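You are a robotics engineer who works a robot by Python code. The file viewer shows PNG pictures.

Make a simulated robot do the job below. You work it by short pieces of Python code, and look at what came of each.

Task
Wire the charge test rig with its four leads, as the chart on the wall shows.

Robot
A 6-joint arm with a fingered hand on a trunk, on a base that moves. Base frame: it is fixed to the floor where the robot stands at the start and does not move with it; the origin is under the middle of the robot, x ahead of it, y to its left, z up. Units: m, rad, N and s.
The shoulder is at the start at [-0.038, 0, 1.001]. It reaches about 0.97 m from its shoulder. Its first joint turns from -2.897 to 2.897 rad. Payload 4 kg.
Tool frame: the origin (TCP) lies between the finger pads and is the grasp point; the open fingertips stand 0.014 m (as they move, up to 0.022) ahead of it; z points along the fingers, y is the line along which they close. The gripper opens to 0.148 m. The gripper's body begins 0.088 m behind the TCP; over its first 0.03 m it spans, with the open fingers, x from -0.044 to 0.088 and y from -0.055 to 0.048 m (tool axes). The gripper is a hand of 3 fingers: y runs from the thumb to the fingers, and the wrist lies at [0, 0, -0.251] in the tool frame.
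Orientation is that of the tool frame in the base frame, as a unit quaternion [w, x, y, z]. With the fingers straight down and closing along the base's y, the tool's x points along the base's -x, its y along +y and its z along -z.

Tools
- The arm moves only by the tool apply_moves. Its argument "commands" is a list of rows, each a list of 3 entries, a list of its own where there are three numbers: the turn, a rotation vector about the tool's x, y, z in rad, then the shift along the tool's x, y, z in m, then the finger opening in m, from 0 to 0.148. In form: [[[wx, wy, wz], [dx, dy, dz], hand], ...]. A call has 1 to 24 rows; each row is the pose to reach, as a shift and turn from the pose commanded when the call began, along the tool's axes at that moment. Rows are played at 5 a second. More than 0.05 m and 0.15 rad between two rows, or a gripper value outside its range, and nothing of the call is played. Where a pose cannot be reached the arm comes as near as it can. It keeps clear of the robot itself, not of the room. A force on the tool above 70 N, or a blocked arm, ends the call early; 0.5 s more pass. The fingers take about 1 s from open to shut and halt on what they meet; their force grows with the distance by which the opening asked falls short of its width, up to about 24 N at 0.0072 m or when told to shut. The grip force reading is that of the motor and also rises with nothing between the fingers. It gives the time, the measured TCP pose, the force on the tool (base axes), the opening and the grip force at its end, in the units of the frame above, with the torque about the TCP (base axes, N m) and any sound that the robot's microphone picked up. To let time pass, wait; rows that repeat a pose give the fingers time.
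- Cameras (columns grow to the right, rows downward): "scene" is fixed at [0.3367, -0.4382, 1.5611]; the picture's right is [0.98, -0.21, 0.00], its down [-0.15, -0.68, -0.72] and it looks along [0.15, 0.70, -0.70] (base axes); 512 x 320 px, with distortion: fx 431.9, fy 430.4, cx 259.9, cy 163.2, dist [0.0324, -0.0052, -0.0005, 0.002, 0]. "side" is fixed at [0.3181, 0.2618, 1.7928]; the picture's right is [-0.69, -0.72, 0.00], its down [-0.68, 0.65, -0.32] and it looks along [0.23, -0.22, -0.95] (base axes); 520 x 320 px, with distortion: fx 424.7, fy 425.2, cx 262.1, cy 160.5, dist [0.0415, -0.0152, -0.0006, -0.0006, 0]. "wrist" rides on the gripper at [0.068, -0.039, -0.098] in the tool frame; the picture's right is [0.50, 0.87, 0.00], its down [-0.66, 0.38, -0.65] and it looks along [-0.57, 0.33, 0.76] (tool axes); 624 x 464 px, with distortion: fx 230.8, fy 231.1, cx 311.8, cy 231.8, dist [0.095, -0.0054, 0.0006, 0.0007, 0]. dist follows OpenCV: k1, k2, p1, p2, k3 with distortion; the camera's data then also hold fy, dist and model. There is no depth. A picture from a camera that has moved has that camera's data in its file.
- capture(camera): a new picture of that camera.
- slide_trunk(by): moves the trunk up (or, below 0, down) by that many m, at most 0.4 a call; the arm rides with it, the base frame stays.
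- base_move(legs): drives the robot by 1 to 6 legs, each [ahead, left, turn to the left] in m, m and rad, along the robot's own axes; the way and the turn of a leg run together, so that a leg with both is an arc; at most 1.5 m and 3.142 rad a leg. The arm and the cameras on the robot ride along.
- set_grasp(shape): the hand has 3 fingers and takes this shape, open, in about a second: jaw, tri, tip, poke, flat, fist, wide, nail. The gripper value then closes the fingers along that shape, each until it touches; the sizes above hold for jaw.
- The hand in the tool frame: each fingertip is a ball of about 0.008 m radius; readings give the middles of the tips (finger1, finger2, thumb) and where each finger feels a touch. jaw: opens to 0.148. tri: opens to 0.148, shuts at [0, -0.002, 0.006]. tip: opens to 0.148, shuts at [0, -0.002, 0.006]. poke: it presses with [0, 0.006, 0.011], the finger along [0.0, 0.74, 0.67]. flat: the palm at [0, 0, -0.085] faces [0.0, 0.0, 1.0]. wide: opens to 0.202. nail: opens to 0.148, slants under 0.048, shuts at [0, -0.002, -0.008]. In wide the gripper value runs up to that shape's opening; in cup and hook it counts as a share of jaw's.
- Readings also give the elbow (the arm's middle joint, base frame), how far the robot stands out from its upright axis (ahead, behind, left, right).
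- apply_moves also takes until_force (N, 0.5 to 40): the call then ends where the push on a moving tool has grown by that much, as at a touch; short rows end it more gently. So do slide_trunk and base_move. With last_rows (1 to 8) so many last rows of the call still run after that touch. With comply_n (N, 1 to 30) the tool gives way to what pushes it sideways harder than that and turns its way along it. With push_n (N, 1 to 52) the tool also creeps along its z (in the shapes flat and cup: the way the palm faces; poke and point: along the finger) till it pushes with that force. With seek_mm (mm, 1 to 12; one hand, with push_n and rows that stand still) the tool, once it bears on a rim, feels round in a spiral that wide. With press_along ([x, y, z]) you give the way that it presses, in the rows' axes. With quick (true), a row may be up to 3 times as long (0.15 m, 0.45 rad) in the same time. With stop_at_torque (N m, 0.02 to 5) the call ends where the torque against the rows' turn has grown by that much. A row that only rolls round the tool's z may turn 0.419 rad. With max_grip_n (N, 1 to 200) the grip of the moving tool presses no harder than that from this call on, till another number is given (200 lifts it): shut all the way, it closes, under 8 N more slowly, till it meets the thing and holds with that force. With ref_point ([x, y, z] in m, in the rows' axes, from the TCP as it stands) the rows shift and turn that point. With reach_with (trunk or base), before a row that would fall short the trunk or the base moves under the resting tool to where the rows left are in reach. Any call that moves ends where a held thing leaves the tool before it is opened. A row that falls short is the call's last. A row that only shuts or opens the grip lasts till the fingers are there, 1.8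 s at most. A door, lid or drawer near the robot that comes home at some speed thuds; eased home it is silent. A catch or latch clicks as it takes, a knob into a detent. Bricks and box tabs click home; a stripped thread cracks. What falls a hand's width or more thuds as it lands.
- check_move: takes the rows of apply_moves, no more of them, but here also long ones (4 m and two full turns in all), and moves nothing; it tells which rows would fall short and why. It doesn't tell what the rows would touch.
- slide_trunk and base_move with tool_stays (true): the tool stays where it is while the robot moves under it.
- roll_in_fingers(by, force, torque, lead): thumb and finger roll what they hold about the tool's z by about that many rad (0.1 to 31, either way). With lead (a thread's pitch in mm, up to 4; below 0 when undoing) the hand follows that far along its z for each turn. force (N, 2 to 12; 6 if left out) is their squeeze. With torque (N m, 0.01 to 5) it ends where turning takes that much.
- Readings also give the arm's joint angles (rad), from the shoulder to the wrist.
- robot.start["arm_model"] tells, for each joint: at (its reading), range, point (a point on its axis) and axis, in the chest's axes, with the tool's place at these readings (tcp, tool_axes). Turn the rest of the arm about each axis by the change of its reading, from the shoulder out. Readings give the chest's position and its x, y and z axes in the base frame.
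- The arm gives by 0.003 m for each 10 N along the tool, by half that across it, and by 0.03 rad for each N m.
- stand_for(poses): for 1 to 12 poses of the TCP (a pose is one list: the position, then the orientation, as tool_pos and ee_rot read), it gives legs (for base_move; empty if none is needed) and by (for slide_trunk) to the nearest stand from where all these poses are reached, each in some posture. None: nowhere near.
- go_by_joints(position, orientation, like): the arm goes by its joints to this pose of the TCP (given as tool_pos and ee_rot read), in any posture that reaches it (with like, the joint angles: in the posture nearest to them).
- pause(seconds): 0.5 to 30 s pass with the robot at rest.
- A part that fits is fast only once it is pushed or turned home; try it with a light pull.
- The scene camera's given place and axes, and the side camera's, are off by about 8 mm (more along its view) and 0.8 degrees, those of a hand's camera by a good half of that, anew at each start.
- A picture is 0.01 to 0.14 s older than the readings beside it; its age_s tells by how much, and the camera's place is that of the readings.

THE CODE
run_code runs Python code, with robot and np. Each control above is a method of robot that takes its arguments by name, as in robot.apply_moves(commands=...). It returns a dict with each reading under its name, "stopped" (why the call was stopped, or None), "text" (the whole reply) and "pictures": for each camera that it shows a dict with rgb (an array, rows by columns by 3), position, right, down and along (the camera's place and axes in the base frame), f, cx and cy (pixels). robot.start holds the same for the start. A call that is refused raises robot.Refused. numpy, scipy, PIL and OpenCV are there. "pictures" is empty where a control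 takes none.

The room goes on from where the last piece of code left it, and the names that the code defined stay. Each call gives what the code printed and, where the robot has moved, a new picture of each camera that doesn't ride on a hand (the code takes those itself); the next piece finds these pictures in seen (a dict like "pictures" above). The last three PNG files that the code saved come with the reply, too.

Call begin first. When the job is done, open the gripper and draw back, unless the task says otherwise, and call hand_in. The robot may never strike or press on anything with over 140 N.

Request:
begin()

```text
The code runs in /workdir/runs/start0.
t: 0.0
tool_pos: [0.2949, 0.2733, 1.126]
ee_rot: [0.0, 0.0, 1.0, -0.001]
wrist_force: [0.1, -0.4, 0.6]
moment: [-0.02, 0.01, 0.0]
gripper_width: 0.1479
finger_force: 0.1
shape: jaw
fingertips: [[0.0704, 0.0411, 0.0063], [-0.0711, 0.0418, 0.0056], [0.0001, -0.0826, 0.0055]]
joint angles: [-0.826, -0.021, 0.0, 1.527, -0.145, 1.501, -0.745]
elbow: [0.0583, 0.0242, 1.3647]
trunk travel left (down, up): [-0.15, 0.167]
robot x, y, heading: [-0.0018, -0.0012, 0.005]
stands out: [0.378, 0.316, 0.348, 0.26]
chest position: [-0.0673, -0.001, 1.0059]
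chest axes: [[0.9806, 0.0, -0.196], [0.0, 1.0, 0.0], [0.196, 0.0, 0.9806]]
at 0 s; pictures: scene, side
```

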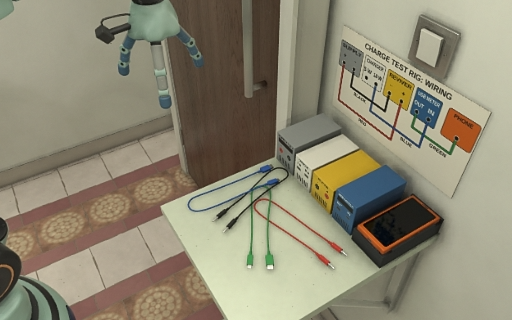

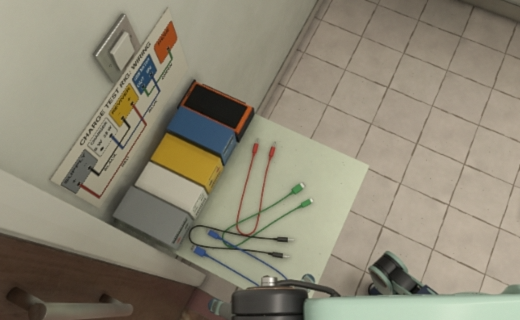

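```python
import numpy as np, cv2
from PIL import Image
print(robot.start.keys())
print(robot.start['text'])
print(robot.start['arm_model'])
for k,p in robot.start['pictures'].items():
    print(k,{a:b for a,b in p.items() if a!='rgb'})
def save(rgb,name,scale=1,crop=None):
    im=Image.fromarray(rgb)
    if crop: im=im.crop(crop)
    im=im.resize((int(im.width*scale),int(im.height*scale)),Image.LANCZOS)
    im.save(name)
P=robot.start['pictures']
save(P['scene']['rgb'],'a.png',5,(310,10,512,210))
save(P['scene']['rgb'],'b.png',4,(150,100,460,320))
r=robot.capture(camera='wrist')
print(r.keys()); print(r['text'])
w=r['pictures']['wrist']; print({a:b for a,b in w.items() if a!='rgb'})
save(w['rgb'],'c.png',2)
```

```text
dict_keys(['stopped', 'text', 't', 'tool_pos', 'ee_rot', 'wrist_force', 'moment', 'gripper_width', 'finger_force', 'shape', 'fingertips', 'joint angles', 'elbow', 'trunk travel left (down, up)', 'robot x, y, heading', 'stands out', 'chest position', 'chest axes', 'pictures', 'arm_model'])
t: 0.0
tool_pos: [0.2949, 0.2733, 1.126]
ee_rot: [0.0, 0.0, 1.0, -0.001]
wrist_force: [0.1, -0.4, 0.6]
moment: [-0.02, 0.01, 0.0]
gripper_width: 0.1479
finger_force: 0.1
shape: jaw
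fingertips: [[0.0704, 0.0411, 0.0063], [-0.0711, 0.0418, 0.0056], [0.0001, -0.0826, 0.0055]]
joint angles: [-0.826, -0.021, 0.0, 1.527, -0.145, 1.501, -0.745]
elbow: [0.0583, 0.0242, 1.3647]
trunk travel left (down, up): [-0.15, 0.167]
robot x, y, heading: [-0.0018, -0.0012, 0.005]
stands out: [0.378, 0.316, 0.348, 0.26]
chest position: [-0.0673, -0.001, 1.0059]
chest axes: [[0.9806, 0.0, -0.196], [0.0, 1.0, 0.0], [0.196, 0.0, 0.9806]]
{'at': [-0.82502, -0.02094, 0.0, 1.52751, -0.14486, 1.50098, -0.74526], 'range': [[-2.86234, 2.86234], [-1.46608, 2.05949], [0.0, 0.0], [0.03491, 2.56563], [-2.86234, 2.86234], [-2.00713, 2.00713], [-3.00197, 3.00197]], 'point': [[0.03, 0.0, -0.1675], [0.03, 0.0, 0.0], [0.0284, -0.0017, 0.1123], [0.0505, 0.0222, 0.3751], [0.1237, 0.1014, 0.4202], [0.2828, 0.2737, 0.4353], [0.2966, 0.2737, 0.3666]], 'axis': [[0.0, 0.0, -1.0], [-0.7346, 0.6786, 0.0], [0.0, 0.0, 0.0], [-0.7346, 0.6786, 0.0], [0.6772, 0.733, 0.0642], [-0.7206, 0.6783, -0.1441], [0.1961, 0.0, -0.9806]], 'slides': [False, False, False, False, False, False, False], 'tcp': [0.332, 0.2737, 0.1894], 'tool_axes': [[-0.9806, 0.0001, -0.1961], [0.0, 1.0, 0.0], [0.1961, 0.0, -0.9806]]}
scene {'position': array([ 0.3367, -0.4382,  1.5611]), 'right': array([ 0.9777, -0.2101,  0.    ]), 'down': array([-0.146 , -0.6796, -0.7189]), 'along': array([ 0.151 ,  0.7028, -0.6951]), 'f': 431.9, 'cx': 259.9, 'cy': 163.2, 'fy': 430.4, 'dist': array([ 0.0324, -0.0052, -0.0005,  0.002 ,  0.    ]), 'model': 'radial', 'age_s': 0.079}
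wrist {'position': array([0.2274, 0.2341, 1.2247]), 'right': array([-5.007e-01,  8.657e-01,  8.000e-04]), 'down': array([0.6549, 0.3783, 0.6542]), 'along': array([ 0.566 ,  0.3281, -0.7563]), 'f': 230.8, 'cx': 311.8, 'cy': 231.8, 'fy': 231.1, 'dist': array([ 0.095 , -0.0054,  0.0006,  0.0007,  0.    ]), 'model': 'radial', 'age_s': 0.024}
side {'position': array([0.3181, 0.2618, 1.7928]), 'right': array([-0.6917, -0.7222,  0.    ]), 'down': array([-0.6834,  0.6545, -0.3235]), 'along': array([ 0.2336, -0.2237, -0.9462]), 'f': 424.7, 'cx': 262.1, 'cy': 160.5, 'fy': 425.2, 'dist': array([ 0.0415, -0.0152, -0.0006, -0.0006,  0.    ]), 'model': 'radial', 'age_s': 0.068}
dict_keys(['stopped', 'text', 'taken', 'pictures'])
taken
{'position': array([0.2274, 0.2341, 1.2247]), 'right': array([-5.007e-01,  8.657e-01,  8.000e-04]), 'down': array([0.6549, 0.3783, 0.6542]), 'along': array([ 0.566 ,  0.3281, -0.7563]), 'f': 230.8, 'cx': 311.8, 'cy': 231.8, 'fy': 231.1, 'dist': array([ 0.095 , -0.0054,  0.0006,  0.0007,  0.    ]), 'model': 'radial', 'age_s': 0.024}
at 0 s; pictures: a.png, b.png, c.png
```

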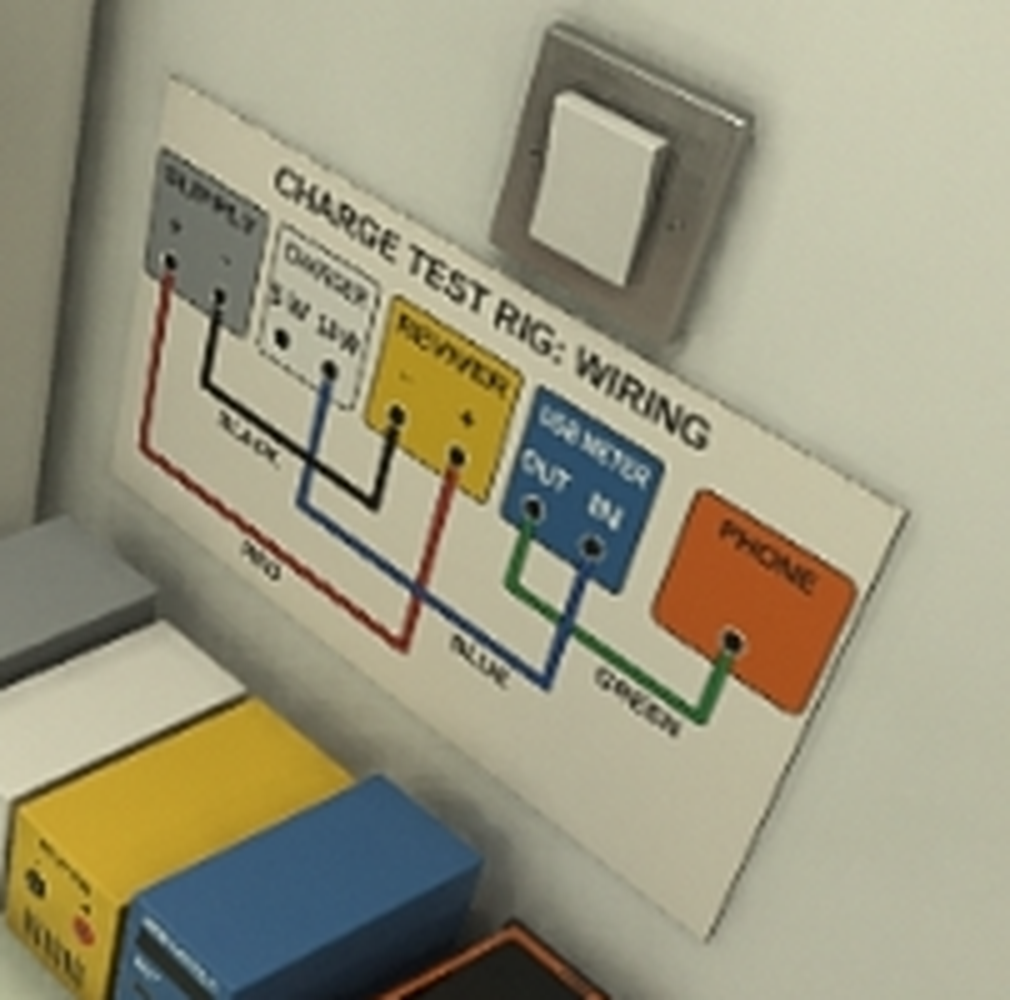

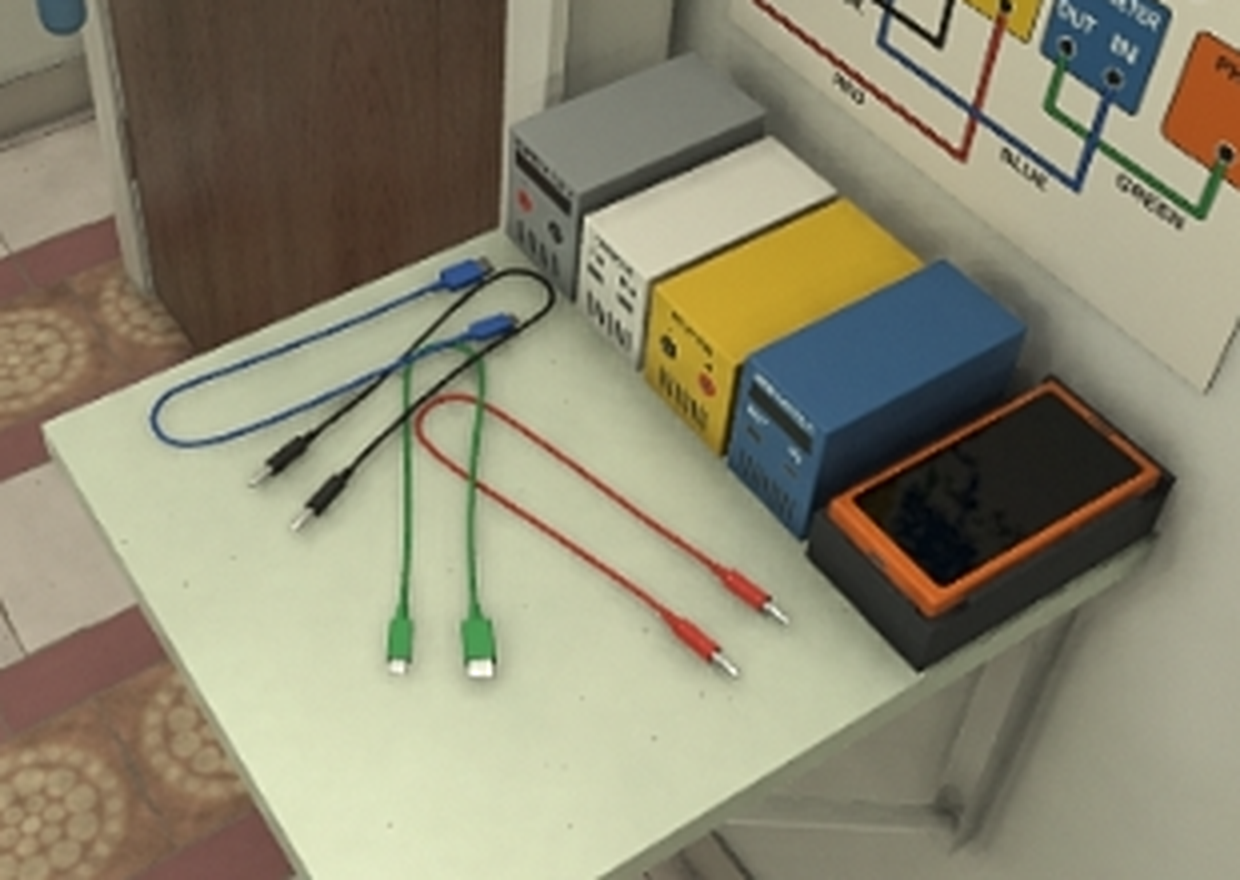

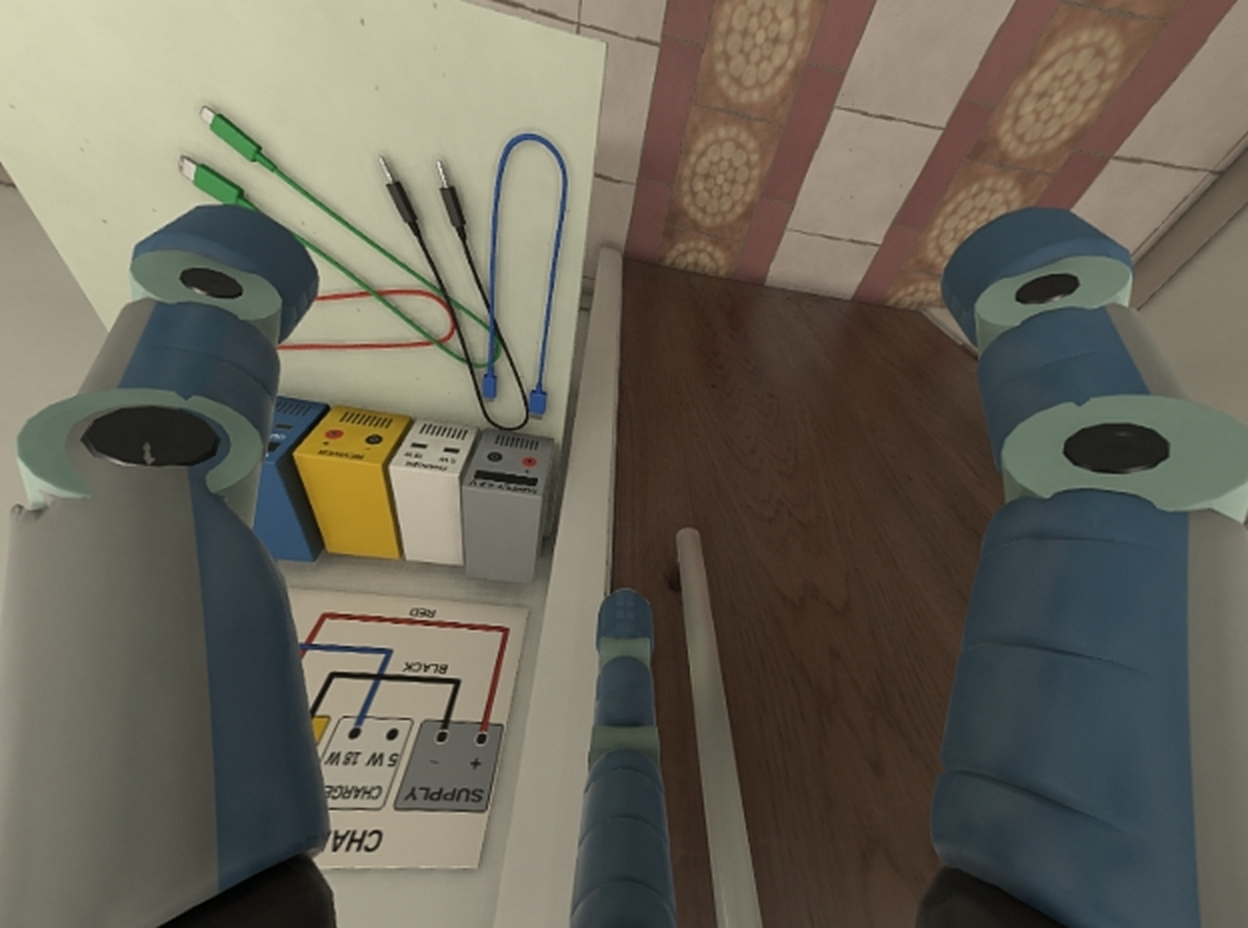

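```python
from scipy.spatial.transform import Rotation as Rot
def Kof(p): return np.array([[p['f'],0,p['cx']],[0,p['fy'],p['cy']],[0,0,1.]])
def Rof(p):
    R=np.stack([p['right'],p['down'],p['along']],1)
    u,s,vt=np.linalg.svd(R); return u@vt
def ray(p,uv):
    n=cv2.undistortPoints(np.array([[uv]],float),Kof(p),np.array(p['dist']))[0,0]
    d=Rof(p)@np.array([n[0],n[1],1.]); return np.array(p['position']),d/np.linalg.norm(d)
def proj(p,X):
    X=np.atleast_2d(np.array(X,float))
    c=(X-p['position'])@Rof(p)
    uv,_=cv2.projectPoints(c,np.zeros(3),np.zeros(3),Kof(p),np.array(p['dist']))
    return uv[:,0,:]
def tri(obs):
    A=np.zeros((3,3));b=np.zeros(3);rs=[]
    for p,uv in obs:
        o,d=ray(p,uv);M=np.eye(3)-np.outer(d,d);A+=M;b+=M@o;rs.append((o,M))
    X=np.linalg.solve(A,b)
    return X,[round(float(np.linalg.norm(M@(X-o))),4) for o,M in rs]
def onz(p,uv,z):
    o,d=ray(p,uv); return o+d*(z-o[2])/d[2]
np.set_printoptions(precision=4,suppress=True)
S0=P['scene'];D0=P['side'];W0=w
def sb(x,y): return (150+(x+.5)/4-.5,100+(y+.5)/4-.5)
def wc(x,y): return ((x+.5)/2-.5,(y+.5)/2-.5)
print('corner',tri([(S0,sb(45,425)),(W0,wc(606,43))]))
print('greenC',tri([(S0,sb(398,668)),(W0,wc(206,111)),(D0,(311,200))]))
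print('greenA',tri([(S0,sb(481,670)),(W0,wc(185,163)),(D0,(302,185))]))
print('blk1',tri([(S0,sb(251,485)),(W0,wc(441,162)),(D0,(291,257))]))
print('blk2',tri([(S0,sb(294,528)),(W0,wc(383,158)),(D0,(294,240))]))
print('red1',tri([(S0,sb(737,674)),(D0,(275,142))]))
print('red2',tri([(S0,sb(787,622)),(D0,(257,139))]))
print('sup+',tri([(S0,sb(524,201)),(W0,wc(529,461))]))
print('sup-',tri([(S0,sb(555,233)),(W0,wc(494,456))]))
print('rev-',tri([(S0,sb(668,347)),(W0,wc(373,439))]))
print('rev+',tri([(S0,sb(707,384)),(W0,wc(334,434))]))
save(D0['rgb'],'a.png',4,(90,60,390,320))
```

```text
corner (array([0.2432, 0.2266, 0.8144]), [0.0083, 0.0083])
greenC (array([0.4076, 0.02  , 0.8258]), [0.0072, 0.0072, 0.0019])
greenA (array([0.447 , 0.0091, 0.8277]), [0.0069, 0.0071, 0.0013])
blk1 (array([0.3513, 0.1491, 0.8255]), [0.0078, 0.0062, 0.0062])
blk2 (array([0.3712, 0.116 , 0.8249]), [0.0065, 0.0057, 0.004])
red1 (array([ 0.5694, -0.02  ,  0.8359]), [0.0025, 0.0025])
red2 (array([0.6054, 0.0052, 0.8323]), [0.0017, 0.0017])
sup+ (array([0.5472, 0.3055, 0.8594]), [0.0007, 0.0007])
sup- (array([0.5574, 0.272 , 0.8612]), [0.001, 0.001])
rev- (array([0.5924, 0.1659, 0.8648]), [0.002, 0.002])
rev+ (array([0.6039, 0.1347, 0.8655]), [0.0025, 0.0025])
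at 0 s; pictures: a.png
```

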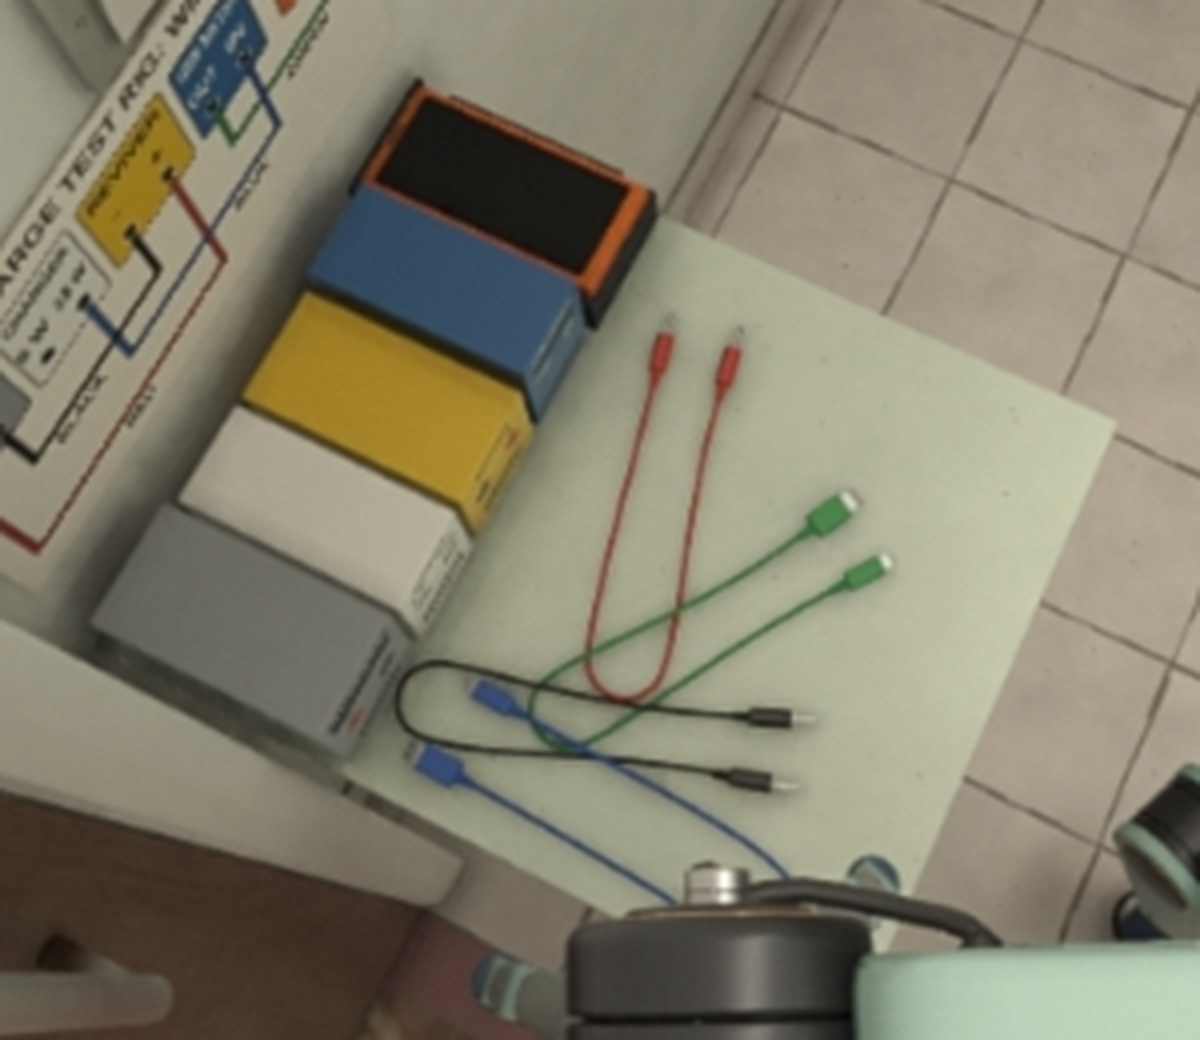

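```python
ST={'r':robot.start,'g':0.148}
def q2R(q): return Rot.from_quat([q[1],q[2],q[3],q[0]]).as_matrix()
def R2q(R):
    q=Rot.from_matrix(R).as_quat(); return [float(q[3]),float(q[0]),float(q[1]),float(q[2])]
def upd(r):
    if 'tool_pos' in r: ST['r']=r
    return r
def pose(): 
    r=ST['r']; return np.array(r['tool_pos'],float),q2R(r['ee_rot'])
def brief(r=None):
    r=r or ST['r']
    print('stop',r.get('stopped'),'| t',r.get('t'),'pos',r['tool_pos'],'q',r['ee_rot'],'F',r['wrist_force'],'M',r['moment'],'w',r['gripper_width'],'ff',r['finger_force'],'J',r['joint angles'],'elb',r['elbow'])
shots=[]
def shot(name=None,scale=2,crop=None):
    p=robot.capture(camera='wrist')['pictures']['wrist']
    p['tp'],p['tR']=pose(); p['tips']=np.array(ST['r']['fingertips'])
    shots.append(p)
    if name: save(p['rgb'],name,scale,crop)
    return p
for sh in ['tip','nail']:
    r=upd(robot.set_grasp(shape=sh)); print(r['text'])
    for g in [0.04,0.02,0.01]:
        r=upd(robot.apply_moves(commands=[[[0,0,0],[0,0,0],g]]*3)); print(sh,g,r['fingertips'],r['gripper_width'],r['finger_force'], list(r['pictures'].keys()))
    shot(sh+'.png')
    save(robot.capture(camera='scene')['pictures']['scene']['rgb'],sh+'s.png',5,(70,0,240,130))
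print(r['text'])
```

```text
t: 0.9
tool_pos: [0.2949, 0.2733, 1.126]
ee_rot: [0.0, 0.0, 1.0, -0.001]
wrist_force: [0.0, 0.8, 0.1]
moment: [0.04, -0.03, -0.01]
gripper_width: 0.1479
finger_force: 0.1
shape: tip
fingertips: [[0.0704, 0.0411, 0.0063], [-0.0711, 0.0418, 0.0056], [0.0001, -0.0826, 0.0055]]
joint angles: [-0.826, -0.021, 0.0, 1.527, -0.145, 1.501, -0.745]
elbow: [0.0583, 0.0242, 1.3647]
trunk travel left (down, up): [-0.15, 0.167]
robot x, y, heading: [-0.0018, -0.0012, 0.005]
stands out: [0.378, 0.316, 0.348, 0.26]
chest position: [-0.0673, -0.001, 1.0059]
chest axes: [[0.9806, 0.0, -0.196], [0.0, 1.0, 0.0], [0.196, 0.0, 0.9806]]
tip 0.04 [[0.0241, 0.015, 0.0062], [-0.024, 0.014, 0.0058], [-0.0004, -0.0265, 0.0061]] 0.0399 0.1 []
tip 0.02 [[0.015, 0.0091, 0.0053], [-0.0152, 0.0091, 0.0066], [0.0, -0.018, 0.0064]] 0.0191 0.1 []
tip 0.01 [[0.0115, 0.0057, 0.005], [-0.0103, 0.0059, 0.0058], [0.0002, -0.0137, 0.0067]] 0.0113 0.1 []
t: 7.3
tool_pos: [0.2949, 0.2733, 1.126]
ee_rot: [0.0, 0.0, 1.0, -0.001]
wrist_force: [0.1, -0.5, -0.3]
moment: [0.04, -0.01, 0.03]
gripper_width: 0.1412
finger_force: 0.2
shape: nail
fingertips: [[0.0702, 0.0398, 0.0067], [-0.0702, 0.0402, 0.0071], [-0.0001, -0.0811, 0.0068]]
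joint angles: [-0.826, -0.021, 0.0, 1.527, -0.145, 1.501, -0.745]
elbow: [0.0583, 0.0242, 1.3647]
trunk travel left (down, up): [-0.15, 0.167]
robot x, y, heading: [-0.0018, -0.0012, 0.005]
stands out: [0.377, 0.316, 0.348, 0.26]
chest position: [-0.0673, -0.001, 1.0059]
chest axes: [[0.9806, 0.0, -0.196], [0.0, 1.0, 0.0], [0.196, 0.0, 0.9806]]
nail 0.04 [[0.0237, 0.0139, -0.0077], [-0.0244, 0.0132, -0.0079], [-0.0003, -0.028, -0.0082]] 0.0373 0.0 []
nail 0.02 [[0.0161, 0.0093, -0.0077], [-0.0155, 0.0094, -0.0082], [0.0001, -0.0181, -0.008]] 0.0194 0.0 []
nail 0.01 [[0.01, 0.0057, -0.0095], [-0.01, 0.0063, -0.0087], [0.0003, -0.0132, -0.0091]] 0.0098 0.1 []
t: 13.2
tool_pos: [0.2949, 0.2733, 1.126]
ee_rot: [0.0, 0.0, 1.0, -0.001]
wrist_force: [-0.4, -0.3, -1.3]
mean force: [-0.03, -0.12, 0.05]
moment: [-0.02, 0.01, -0.01]
gripper_width: 0.0098
finger_force: 0.1
shape: nail
fingertips: [[0.01, 0.0057, -0.0095], [-0.01, 0.0063, -0.0087], [0.0003, -0.0132, -0.0091]]
joint angles: [-0.826, -0.021, 0.0, 1.527, -0.145, 1.501, -0.745]
elbow: [0.0583, 0.0242, 1.3647]
joints allow a turn about the tool's z of: [3.665, -2.269]
trunk travel left (down, up): [-0.15, 0.167]
robot x, y, heading: [-0.0018, -0.0012, 0.005]
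stands out: [0.358, 0.316, 0.348, 0.26]
chest position: [-0.0673, -0.001, 1.0059]
chest axes: [[0.9806, 0.0, -0.196], [0.0, 1.0, 0.0], [0.196, 0.0, 0.9806]]
at 13 s; pictures: scene, side, tips.png, nail.png, nails.png
```

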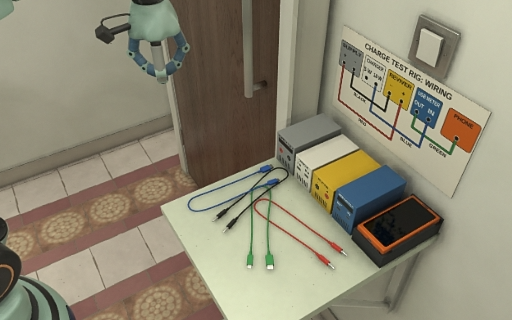

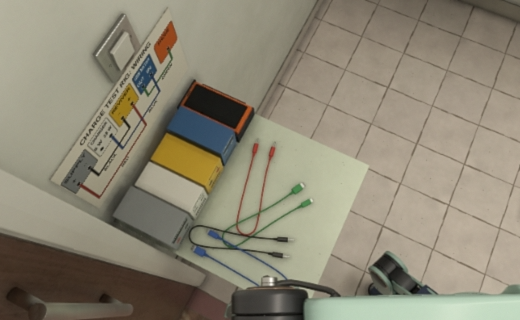

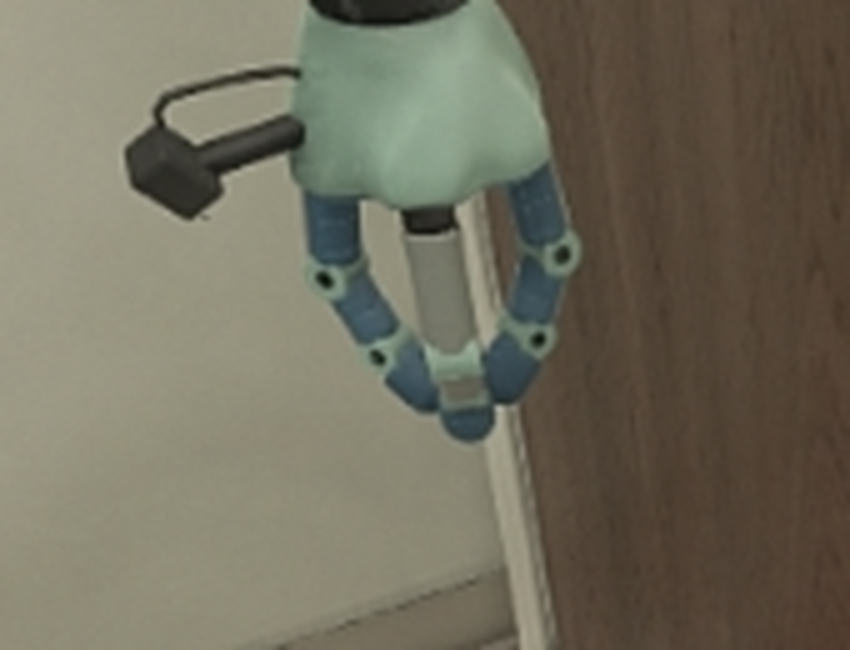

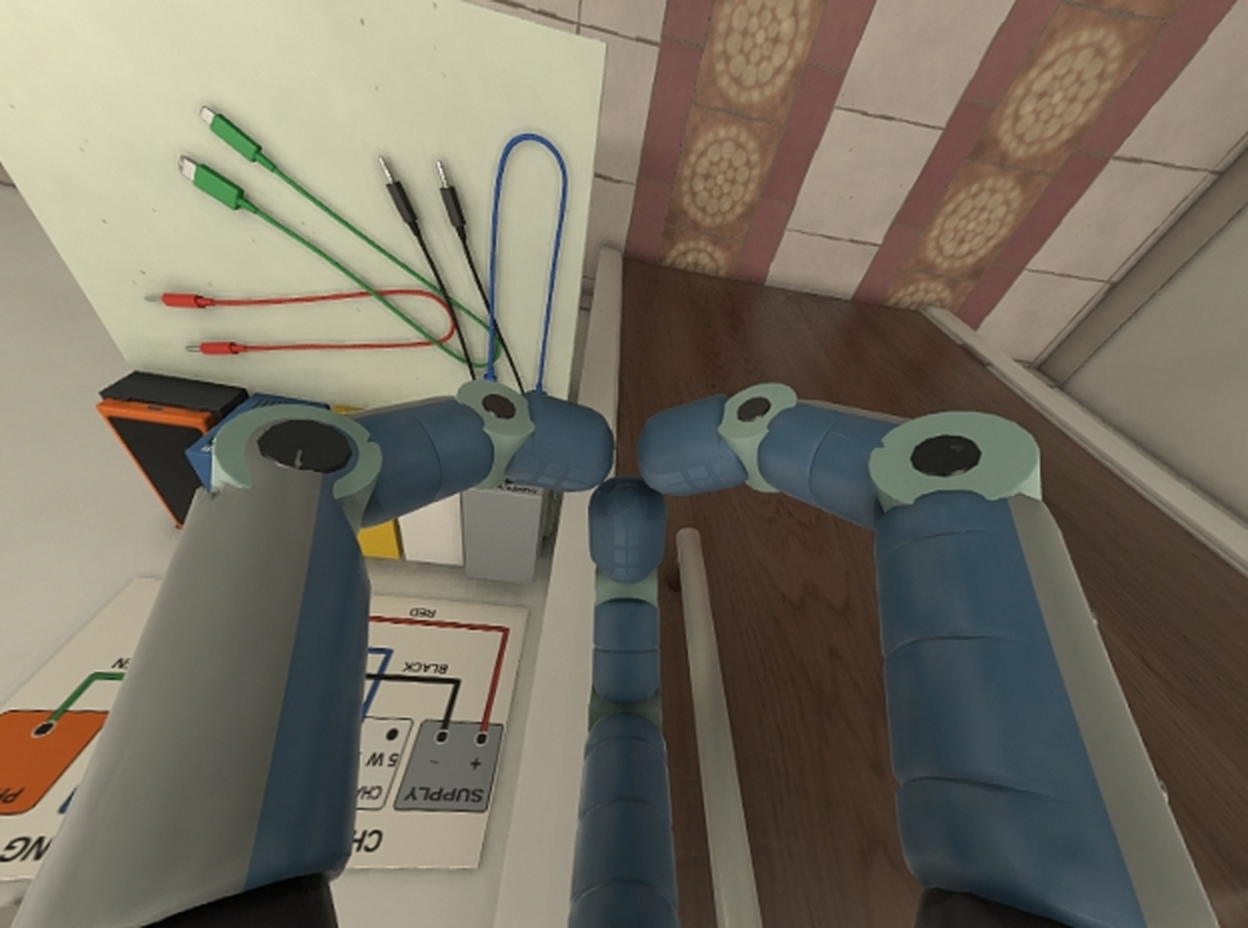

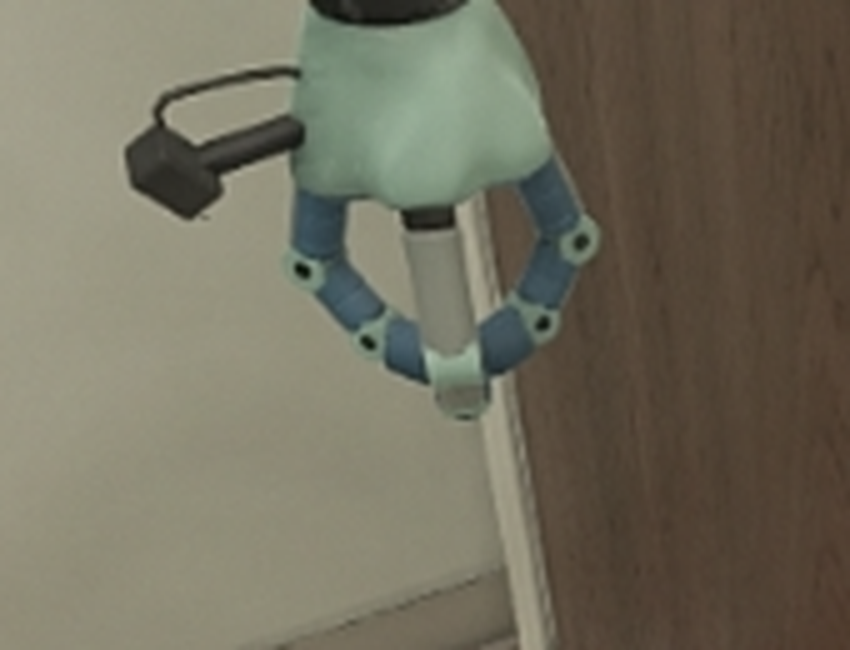

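```python
AM=robot.start['arm_model']
def fk_chest(q):
    Rm=np.eye(3);t=np.zeros(3);pts=[]
    for i in range(7):
        a=np.array(AM['axis'][i]);p=np.array(AM['point'][i])
        pts.append(Rm@p+t)
        if np.linalg.norm(a)<.5: continue
        Ri=Rot.from_rotvec(a/np.linalg.norm(a)*(q[i]-AM['at'][i])).as_matrix()
        t=Rm@(p-Ri@p)+t;Rm=Rm@Ri
    return Rm@np.array(AM['tcp'])+t,Rm@np.array(AM['tool_axes']).T,np.array(pts)
def chest():
    r=ST['r'];return np.array(r['chest position']),np.array(r['chest axes']).T
def fk(q,ch=None):
    cp,cR=ch or chest();p,R,pts=fk_chest(q);return cp+cR@p,cR@R,pts@cR.T+cp
from scipy.optimize import least_squares
IDX=[0,1,3,4,5,6]
LO=np.array(AM['range'])[IDX,0];HI=np.array(AM['range'])[IDX,1]
def ik(p,R,q0=None,ch=None):
    q0=np.array(ST['r']['joint angles'] if q0 is None else q0,float)
    def f(x):
        q=np.zeros(7);q[IDX]=x;a,b,_=fk(q,ch)
        return np.r_[a-p,0.3*Rot.from_matrix(b@R.T).as_rotvec()]
    s=least_squares(f,np.clip(q0[IDX],LO+1e-3,HI-1e-3),bounds=(LO,HI))
    q=np.zeros(7);q[IDX]=s.x;return q,float(np.linalg.norm(s.fun))
print(fk(ST['r']['joint angles'])[:2])
def Rz(a): return Rot.from_rotvec([0,0,a]).as_matrix()
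def toolR(head,tilt,top='thumb'):
    # head: heading (rad) the plug points to; tilt from vertical (fingers lean forward); 'top' side leads
    f=np.array([np.cos(head),np.sin(head),0]);up=np.array([0,0,1.])
    z=f*np.sin(tilt)-up*np.cos(tilt); y=-(f*np.cos(tilt)+up*np.sin(tilt)); x=np.cross(y,z)
    R=np.stack([x,y,z],1)
    a={'thumb':0,'f1':-2*np.pi/3,'f2':2*np.pi/3,'cam':-np.pi/3}.get(top,top)
    return R@Rz(a)
H=np.radians(18.3)
for top in ['thumb','f1','f2']:
    R=toolR(H,np.radians(45),top)
    print(top,'cam offset',R@np.array([0.068,-0.039,-0.098]))
    for p in [(0.53,0.3,0.865),(0.585,0.13,0.865),(0.64,-0.03,0.865)]:
        print(ik(np.array(p),R))
def rows_to(p,R,g=None,n=None,step=0.03,astep=0.12,p0R0=None):
    p0,R0=p0R0 or pose()
    g=ST['g'] if g is None else g
    d=R0.T@(np.array(p)-p0);w=Rot.from_matrix(R0.T@R).as_rotvec()
    n=n or max(1,int(np.ceil(max(np.linalg.norm(d)/step,np.linalg.norm(w)/astep))))
    return [[list(map(float,w*k/n)),list(map(float,d*k/n)),float(g)] for k in range(1,n+1)]
print(robot.check_move(commands=rows_to([0.45,0.12,1.0],toolR(H,0,'f2'),g=0.148))['text'])
```

```text
(array([0.2952, 0.273 , 1.1268]), array([[-1.    , -0.0006,  0.0006],
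       [-0.0005,  1.    ,  0.0005],
       [-0.0006,  0.0005, -1.    ]]))
thumb cam offset [-0.0183 -0.0777  0.0969]
(array([-0.5692,  0.3947,  0.    ,  1.9386, -2.0949,  0.2838, -0.9326]), 1.531090404384748e-12)
(array([-0.1706,  0.3527,  0.    ,  1.9681, -0.5082, -0.1724, -2.771 ]), 2.7286982693042004e-10)
(array([ 0.1706,  0.4582,  0.    ,  1.7585, -1.5667, -0.362 , -1.9096]), 1.2893745456951456e-10)
f1 cam offset [-0.0606  0.0513  0.0971]
(array([-0.5693,  0.3947,  0.    ,  1.9389,  1.0461, -0.2839,  0.1153]), 1.3985295844350638e-13)
(array([-0.1705,  0.3527,  0.    ,  1.9682, -0.5086, -0.1725,  1.4181]), 2.2216578820584026e-09)
(array([ 0.1705,  0.4582,  0.    ,  1.7586,  1.575 ,  0.362 , -0.8625]), 7.670327399821899e-13)
f2 cam offset [-0.1185 -0.0389  0.0139]
(array([-0.5691,  0.3947,  0.    ,  1.9385, -2.0949,  0.2837,  1.1617]), 1.1742202898707513e-09)
(array([-0.1705,  0.3527,  0.    ,  1.968 , -0.509 , -0.1724, -0.6759]), 6.68201566300507e-14)
(array([ 0.1707,  0.4583,  0.    ,  1.7583, -1.5671, -0.362 ,  0.1852]), 1.7392485191347925e-14)
every row is in reach
fingertips at the last pose, as now bent (base frame): [[0.442, 0.129, 1.01], [0.462, 0.125, 1.01], [0.448, 0.108, 1.009]]
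at 13 s; pictures: scene, side
```

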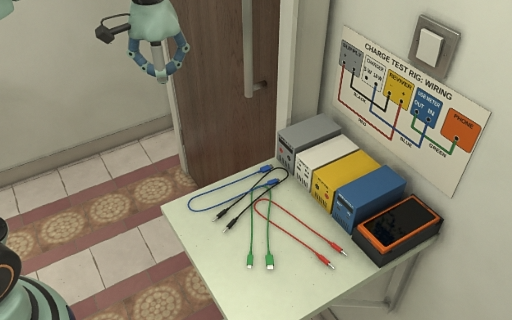

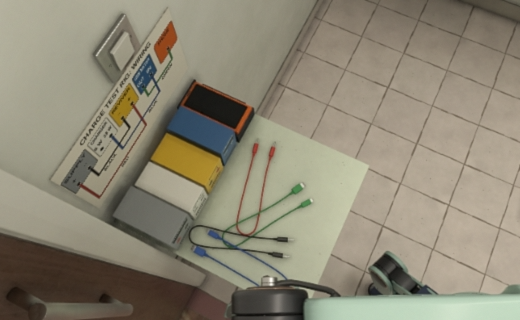

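```python
r=upd(robot.set_grasp(shape='jaw')); ST['g']=0.148
r=upd(robot.slide_trunk(by=-0.1,tool_stays=True)); print(r['text'])
```

```text
t: 15.8
tool_pos: [0.2949, 0.274, 1.1274]
ee_rot: [0.0, 0.0, 1.0, -0.001]
wrist_force: [0.4, -0.1, -0.2]
moment: [0.02, 0.02, 0.02]
gripper_width: 0.1475
finger_force: 0.1
shape: jaw
fingertips: [[0.0706, 0.0415, 0.006], [-0.071, 0.0409, 0.0056], [-0.0001, -0.0818, 0.0063]]
joint angles: [-0.915, -0.026, 0.0, 1.286, -0.183, 1.738, -0.7]
elbow: [0.0729, 0.0206, 1.2819]
out of reach, approached as far as the arm can: row 1
trunk travel left (down, up): [-0.075, 0.242]
robot x, y, heading: [-0.0018, -0.0012, 0.005]
stands out: [0.378, 0.317, 0.348, 0.26]
chest position: [-0.0554, 0.0003, 0.9296]
chest axes: [[0.9741, 0.0, -0.2261], [0.0, 1.0, 0.0], [0.2261, 0.0, 0.9741]]
at 16 s; pictures: scene, side
```

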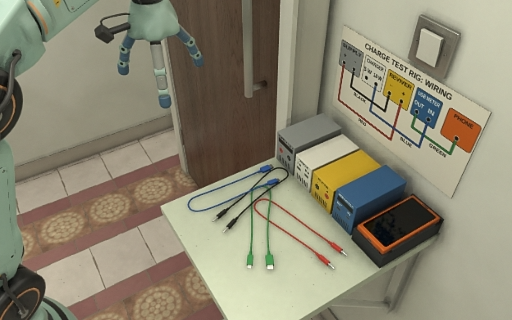

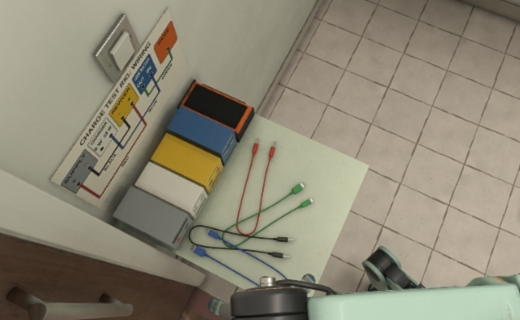

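```python
def go(p,R=None,g=None,step=0.03,astep=0.12,hold=0,quiet=False,**kw):
    R=pose()[1] if R is None else R
    if g is not None: ST['g']=g
    for it in range(8):
        rows=rows_to(p,R,step=step,astep=astep)
        last=len(rows)+hold<=24
        rows=rows+[rows[-1]]*hold if last else rows[:20]
        r=upd(robot.apply_moves(commands=rows,**kw))
        extra=[l for l in r['text'].split('\n') if l.split(':')[0] not in ('t','tool_pos','ee_rot','wrist_force','moment','gripper_width','finger_force','shape','fingertips','joint angles','elbow','trunk travel left (down, up)','robot x, y, heading','stands out','chest position','chest axes',"joints allow a turn about the tool's z of",'mean force')]
        if extra: print('  !',extra)
        if r['stopped'] or last or any('out of reach' in e for e in extra): break
    if not quiet:
        a,b=pose();print('  at',a,'err mm',(a-np.array(p))*1000,'rot err',Rot.from_matrix(b@R.T).as_rotvec(),'F',r['wrist_force'],'w',r['gripper_width'],'J',r['joint angles'],'stop',r['stopped'])
    return r
U=np.array([np.cos(H),np.sin(H),0]);V=np.array([-np.sin(H),np.cos(H),0]);Z=np.array([0,0,1.])
go([0.44,0.15,1.0],toolR(H,0,'f2'))
A1=shot('a.png')
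go([0.48,0.2,0.92],toolR(H,np.radians(15),'f2'))
A2=shot('b.png')
go([0.53,0.05,0.92],toolR(H,np.radians(15),'f2'))
A3=shot('c.png')
```

```text
at [0.4412 0.1495 1.0003] err mm [ 1.2 -0.5  0.3] rot err [ 0.0038 -0.0024  0.0019] F [-0.7, 0.3, -0.5] w 0.1475 J [-0.372, 0.075, 0.0, 1.449, -0.08, 1.401, -0.993] stop None
  at [0.4796 0.201  0.9198] err mm [-0.4  1.  -0.2] rot err [-0.0081  0.0053 -0.0025] F [-1.0, 0.1, 0.3] w 0.1475 J [-0.445, 0.101, 0.0, 1.679, -0.162, 0.908, -0.859] stop None
  at [0.5295 0.0488 0.9189] err mm [-0.5 -1.2 -1.1] rot err [ 0.003  -0.0022  0.0003] F [0.2, 0.4, -0.2] w 0.1475 J [-0.063, 0.119, 0.0, 1.63, 0.073, 0.909, -1.344] stop None
at 21 s; pictures: scene, side, a.png, b.png, c.png
```

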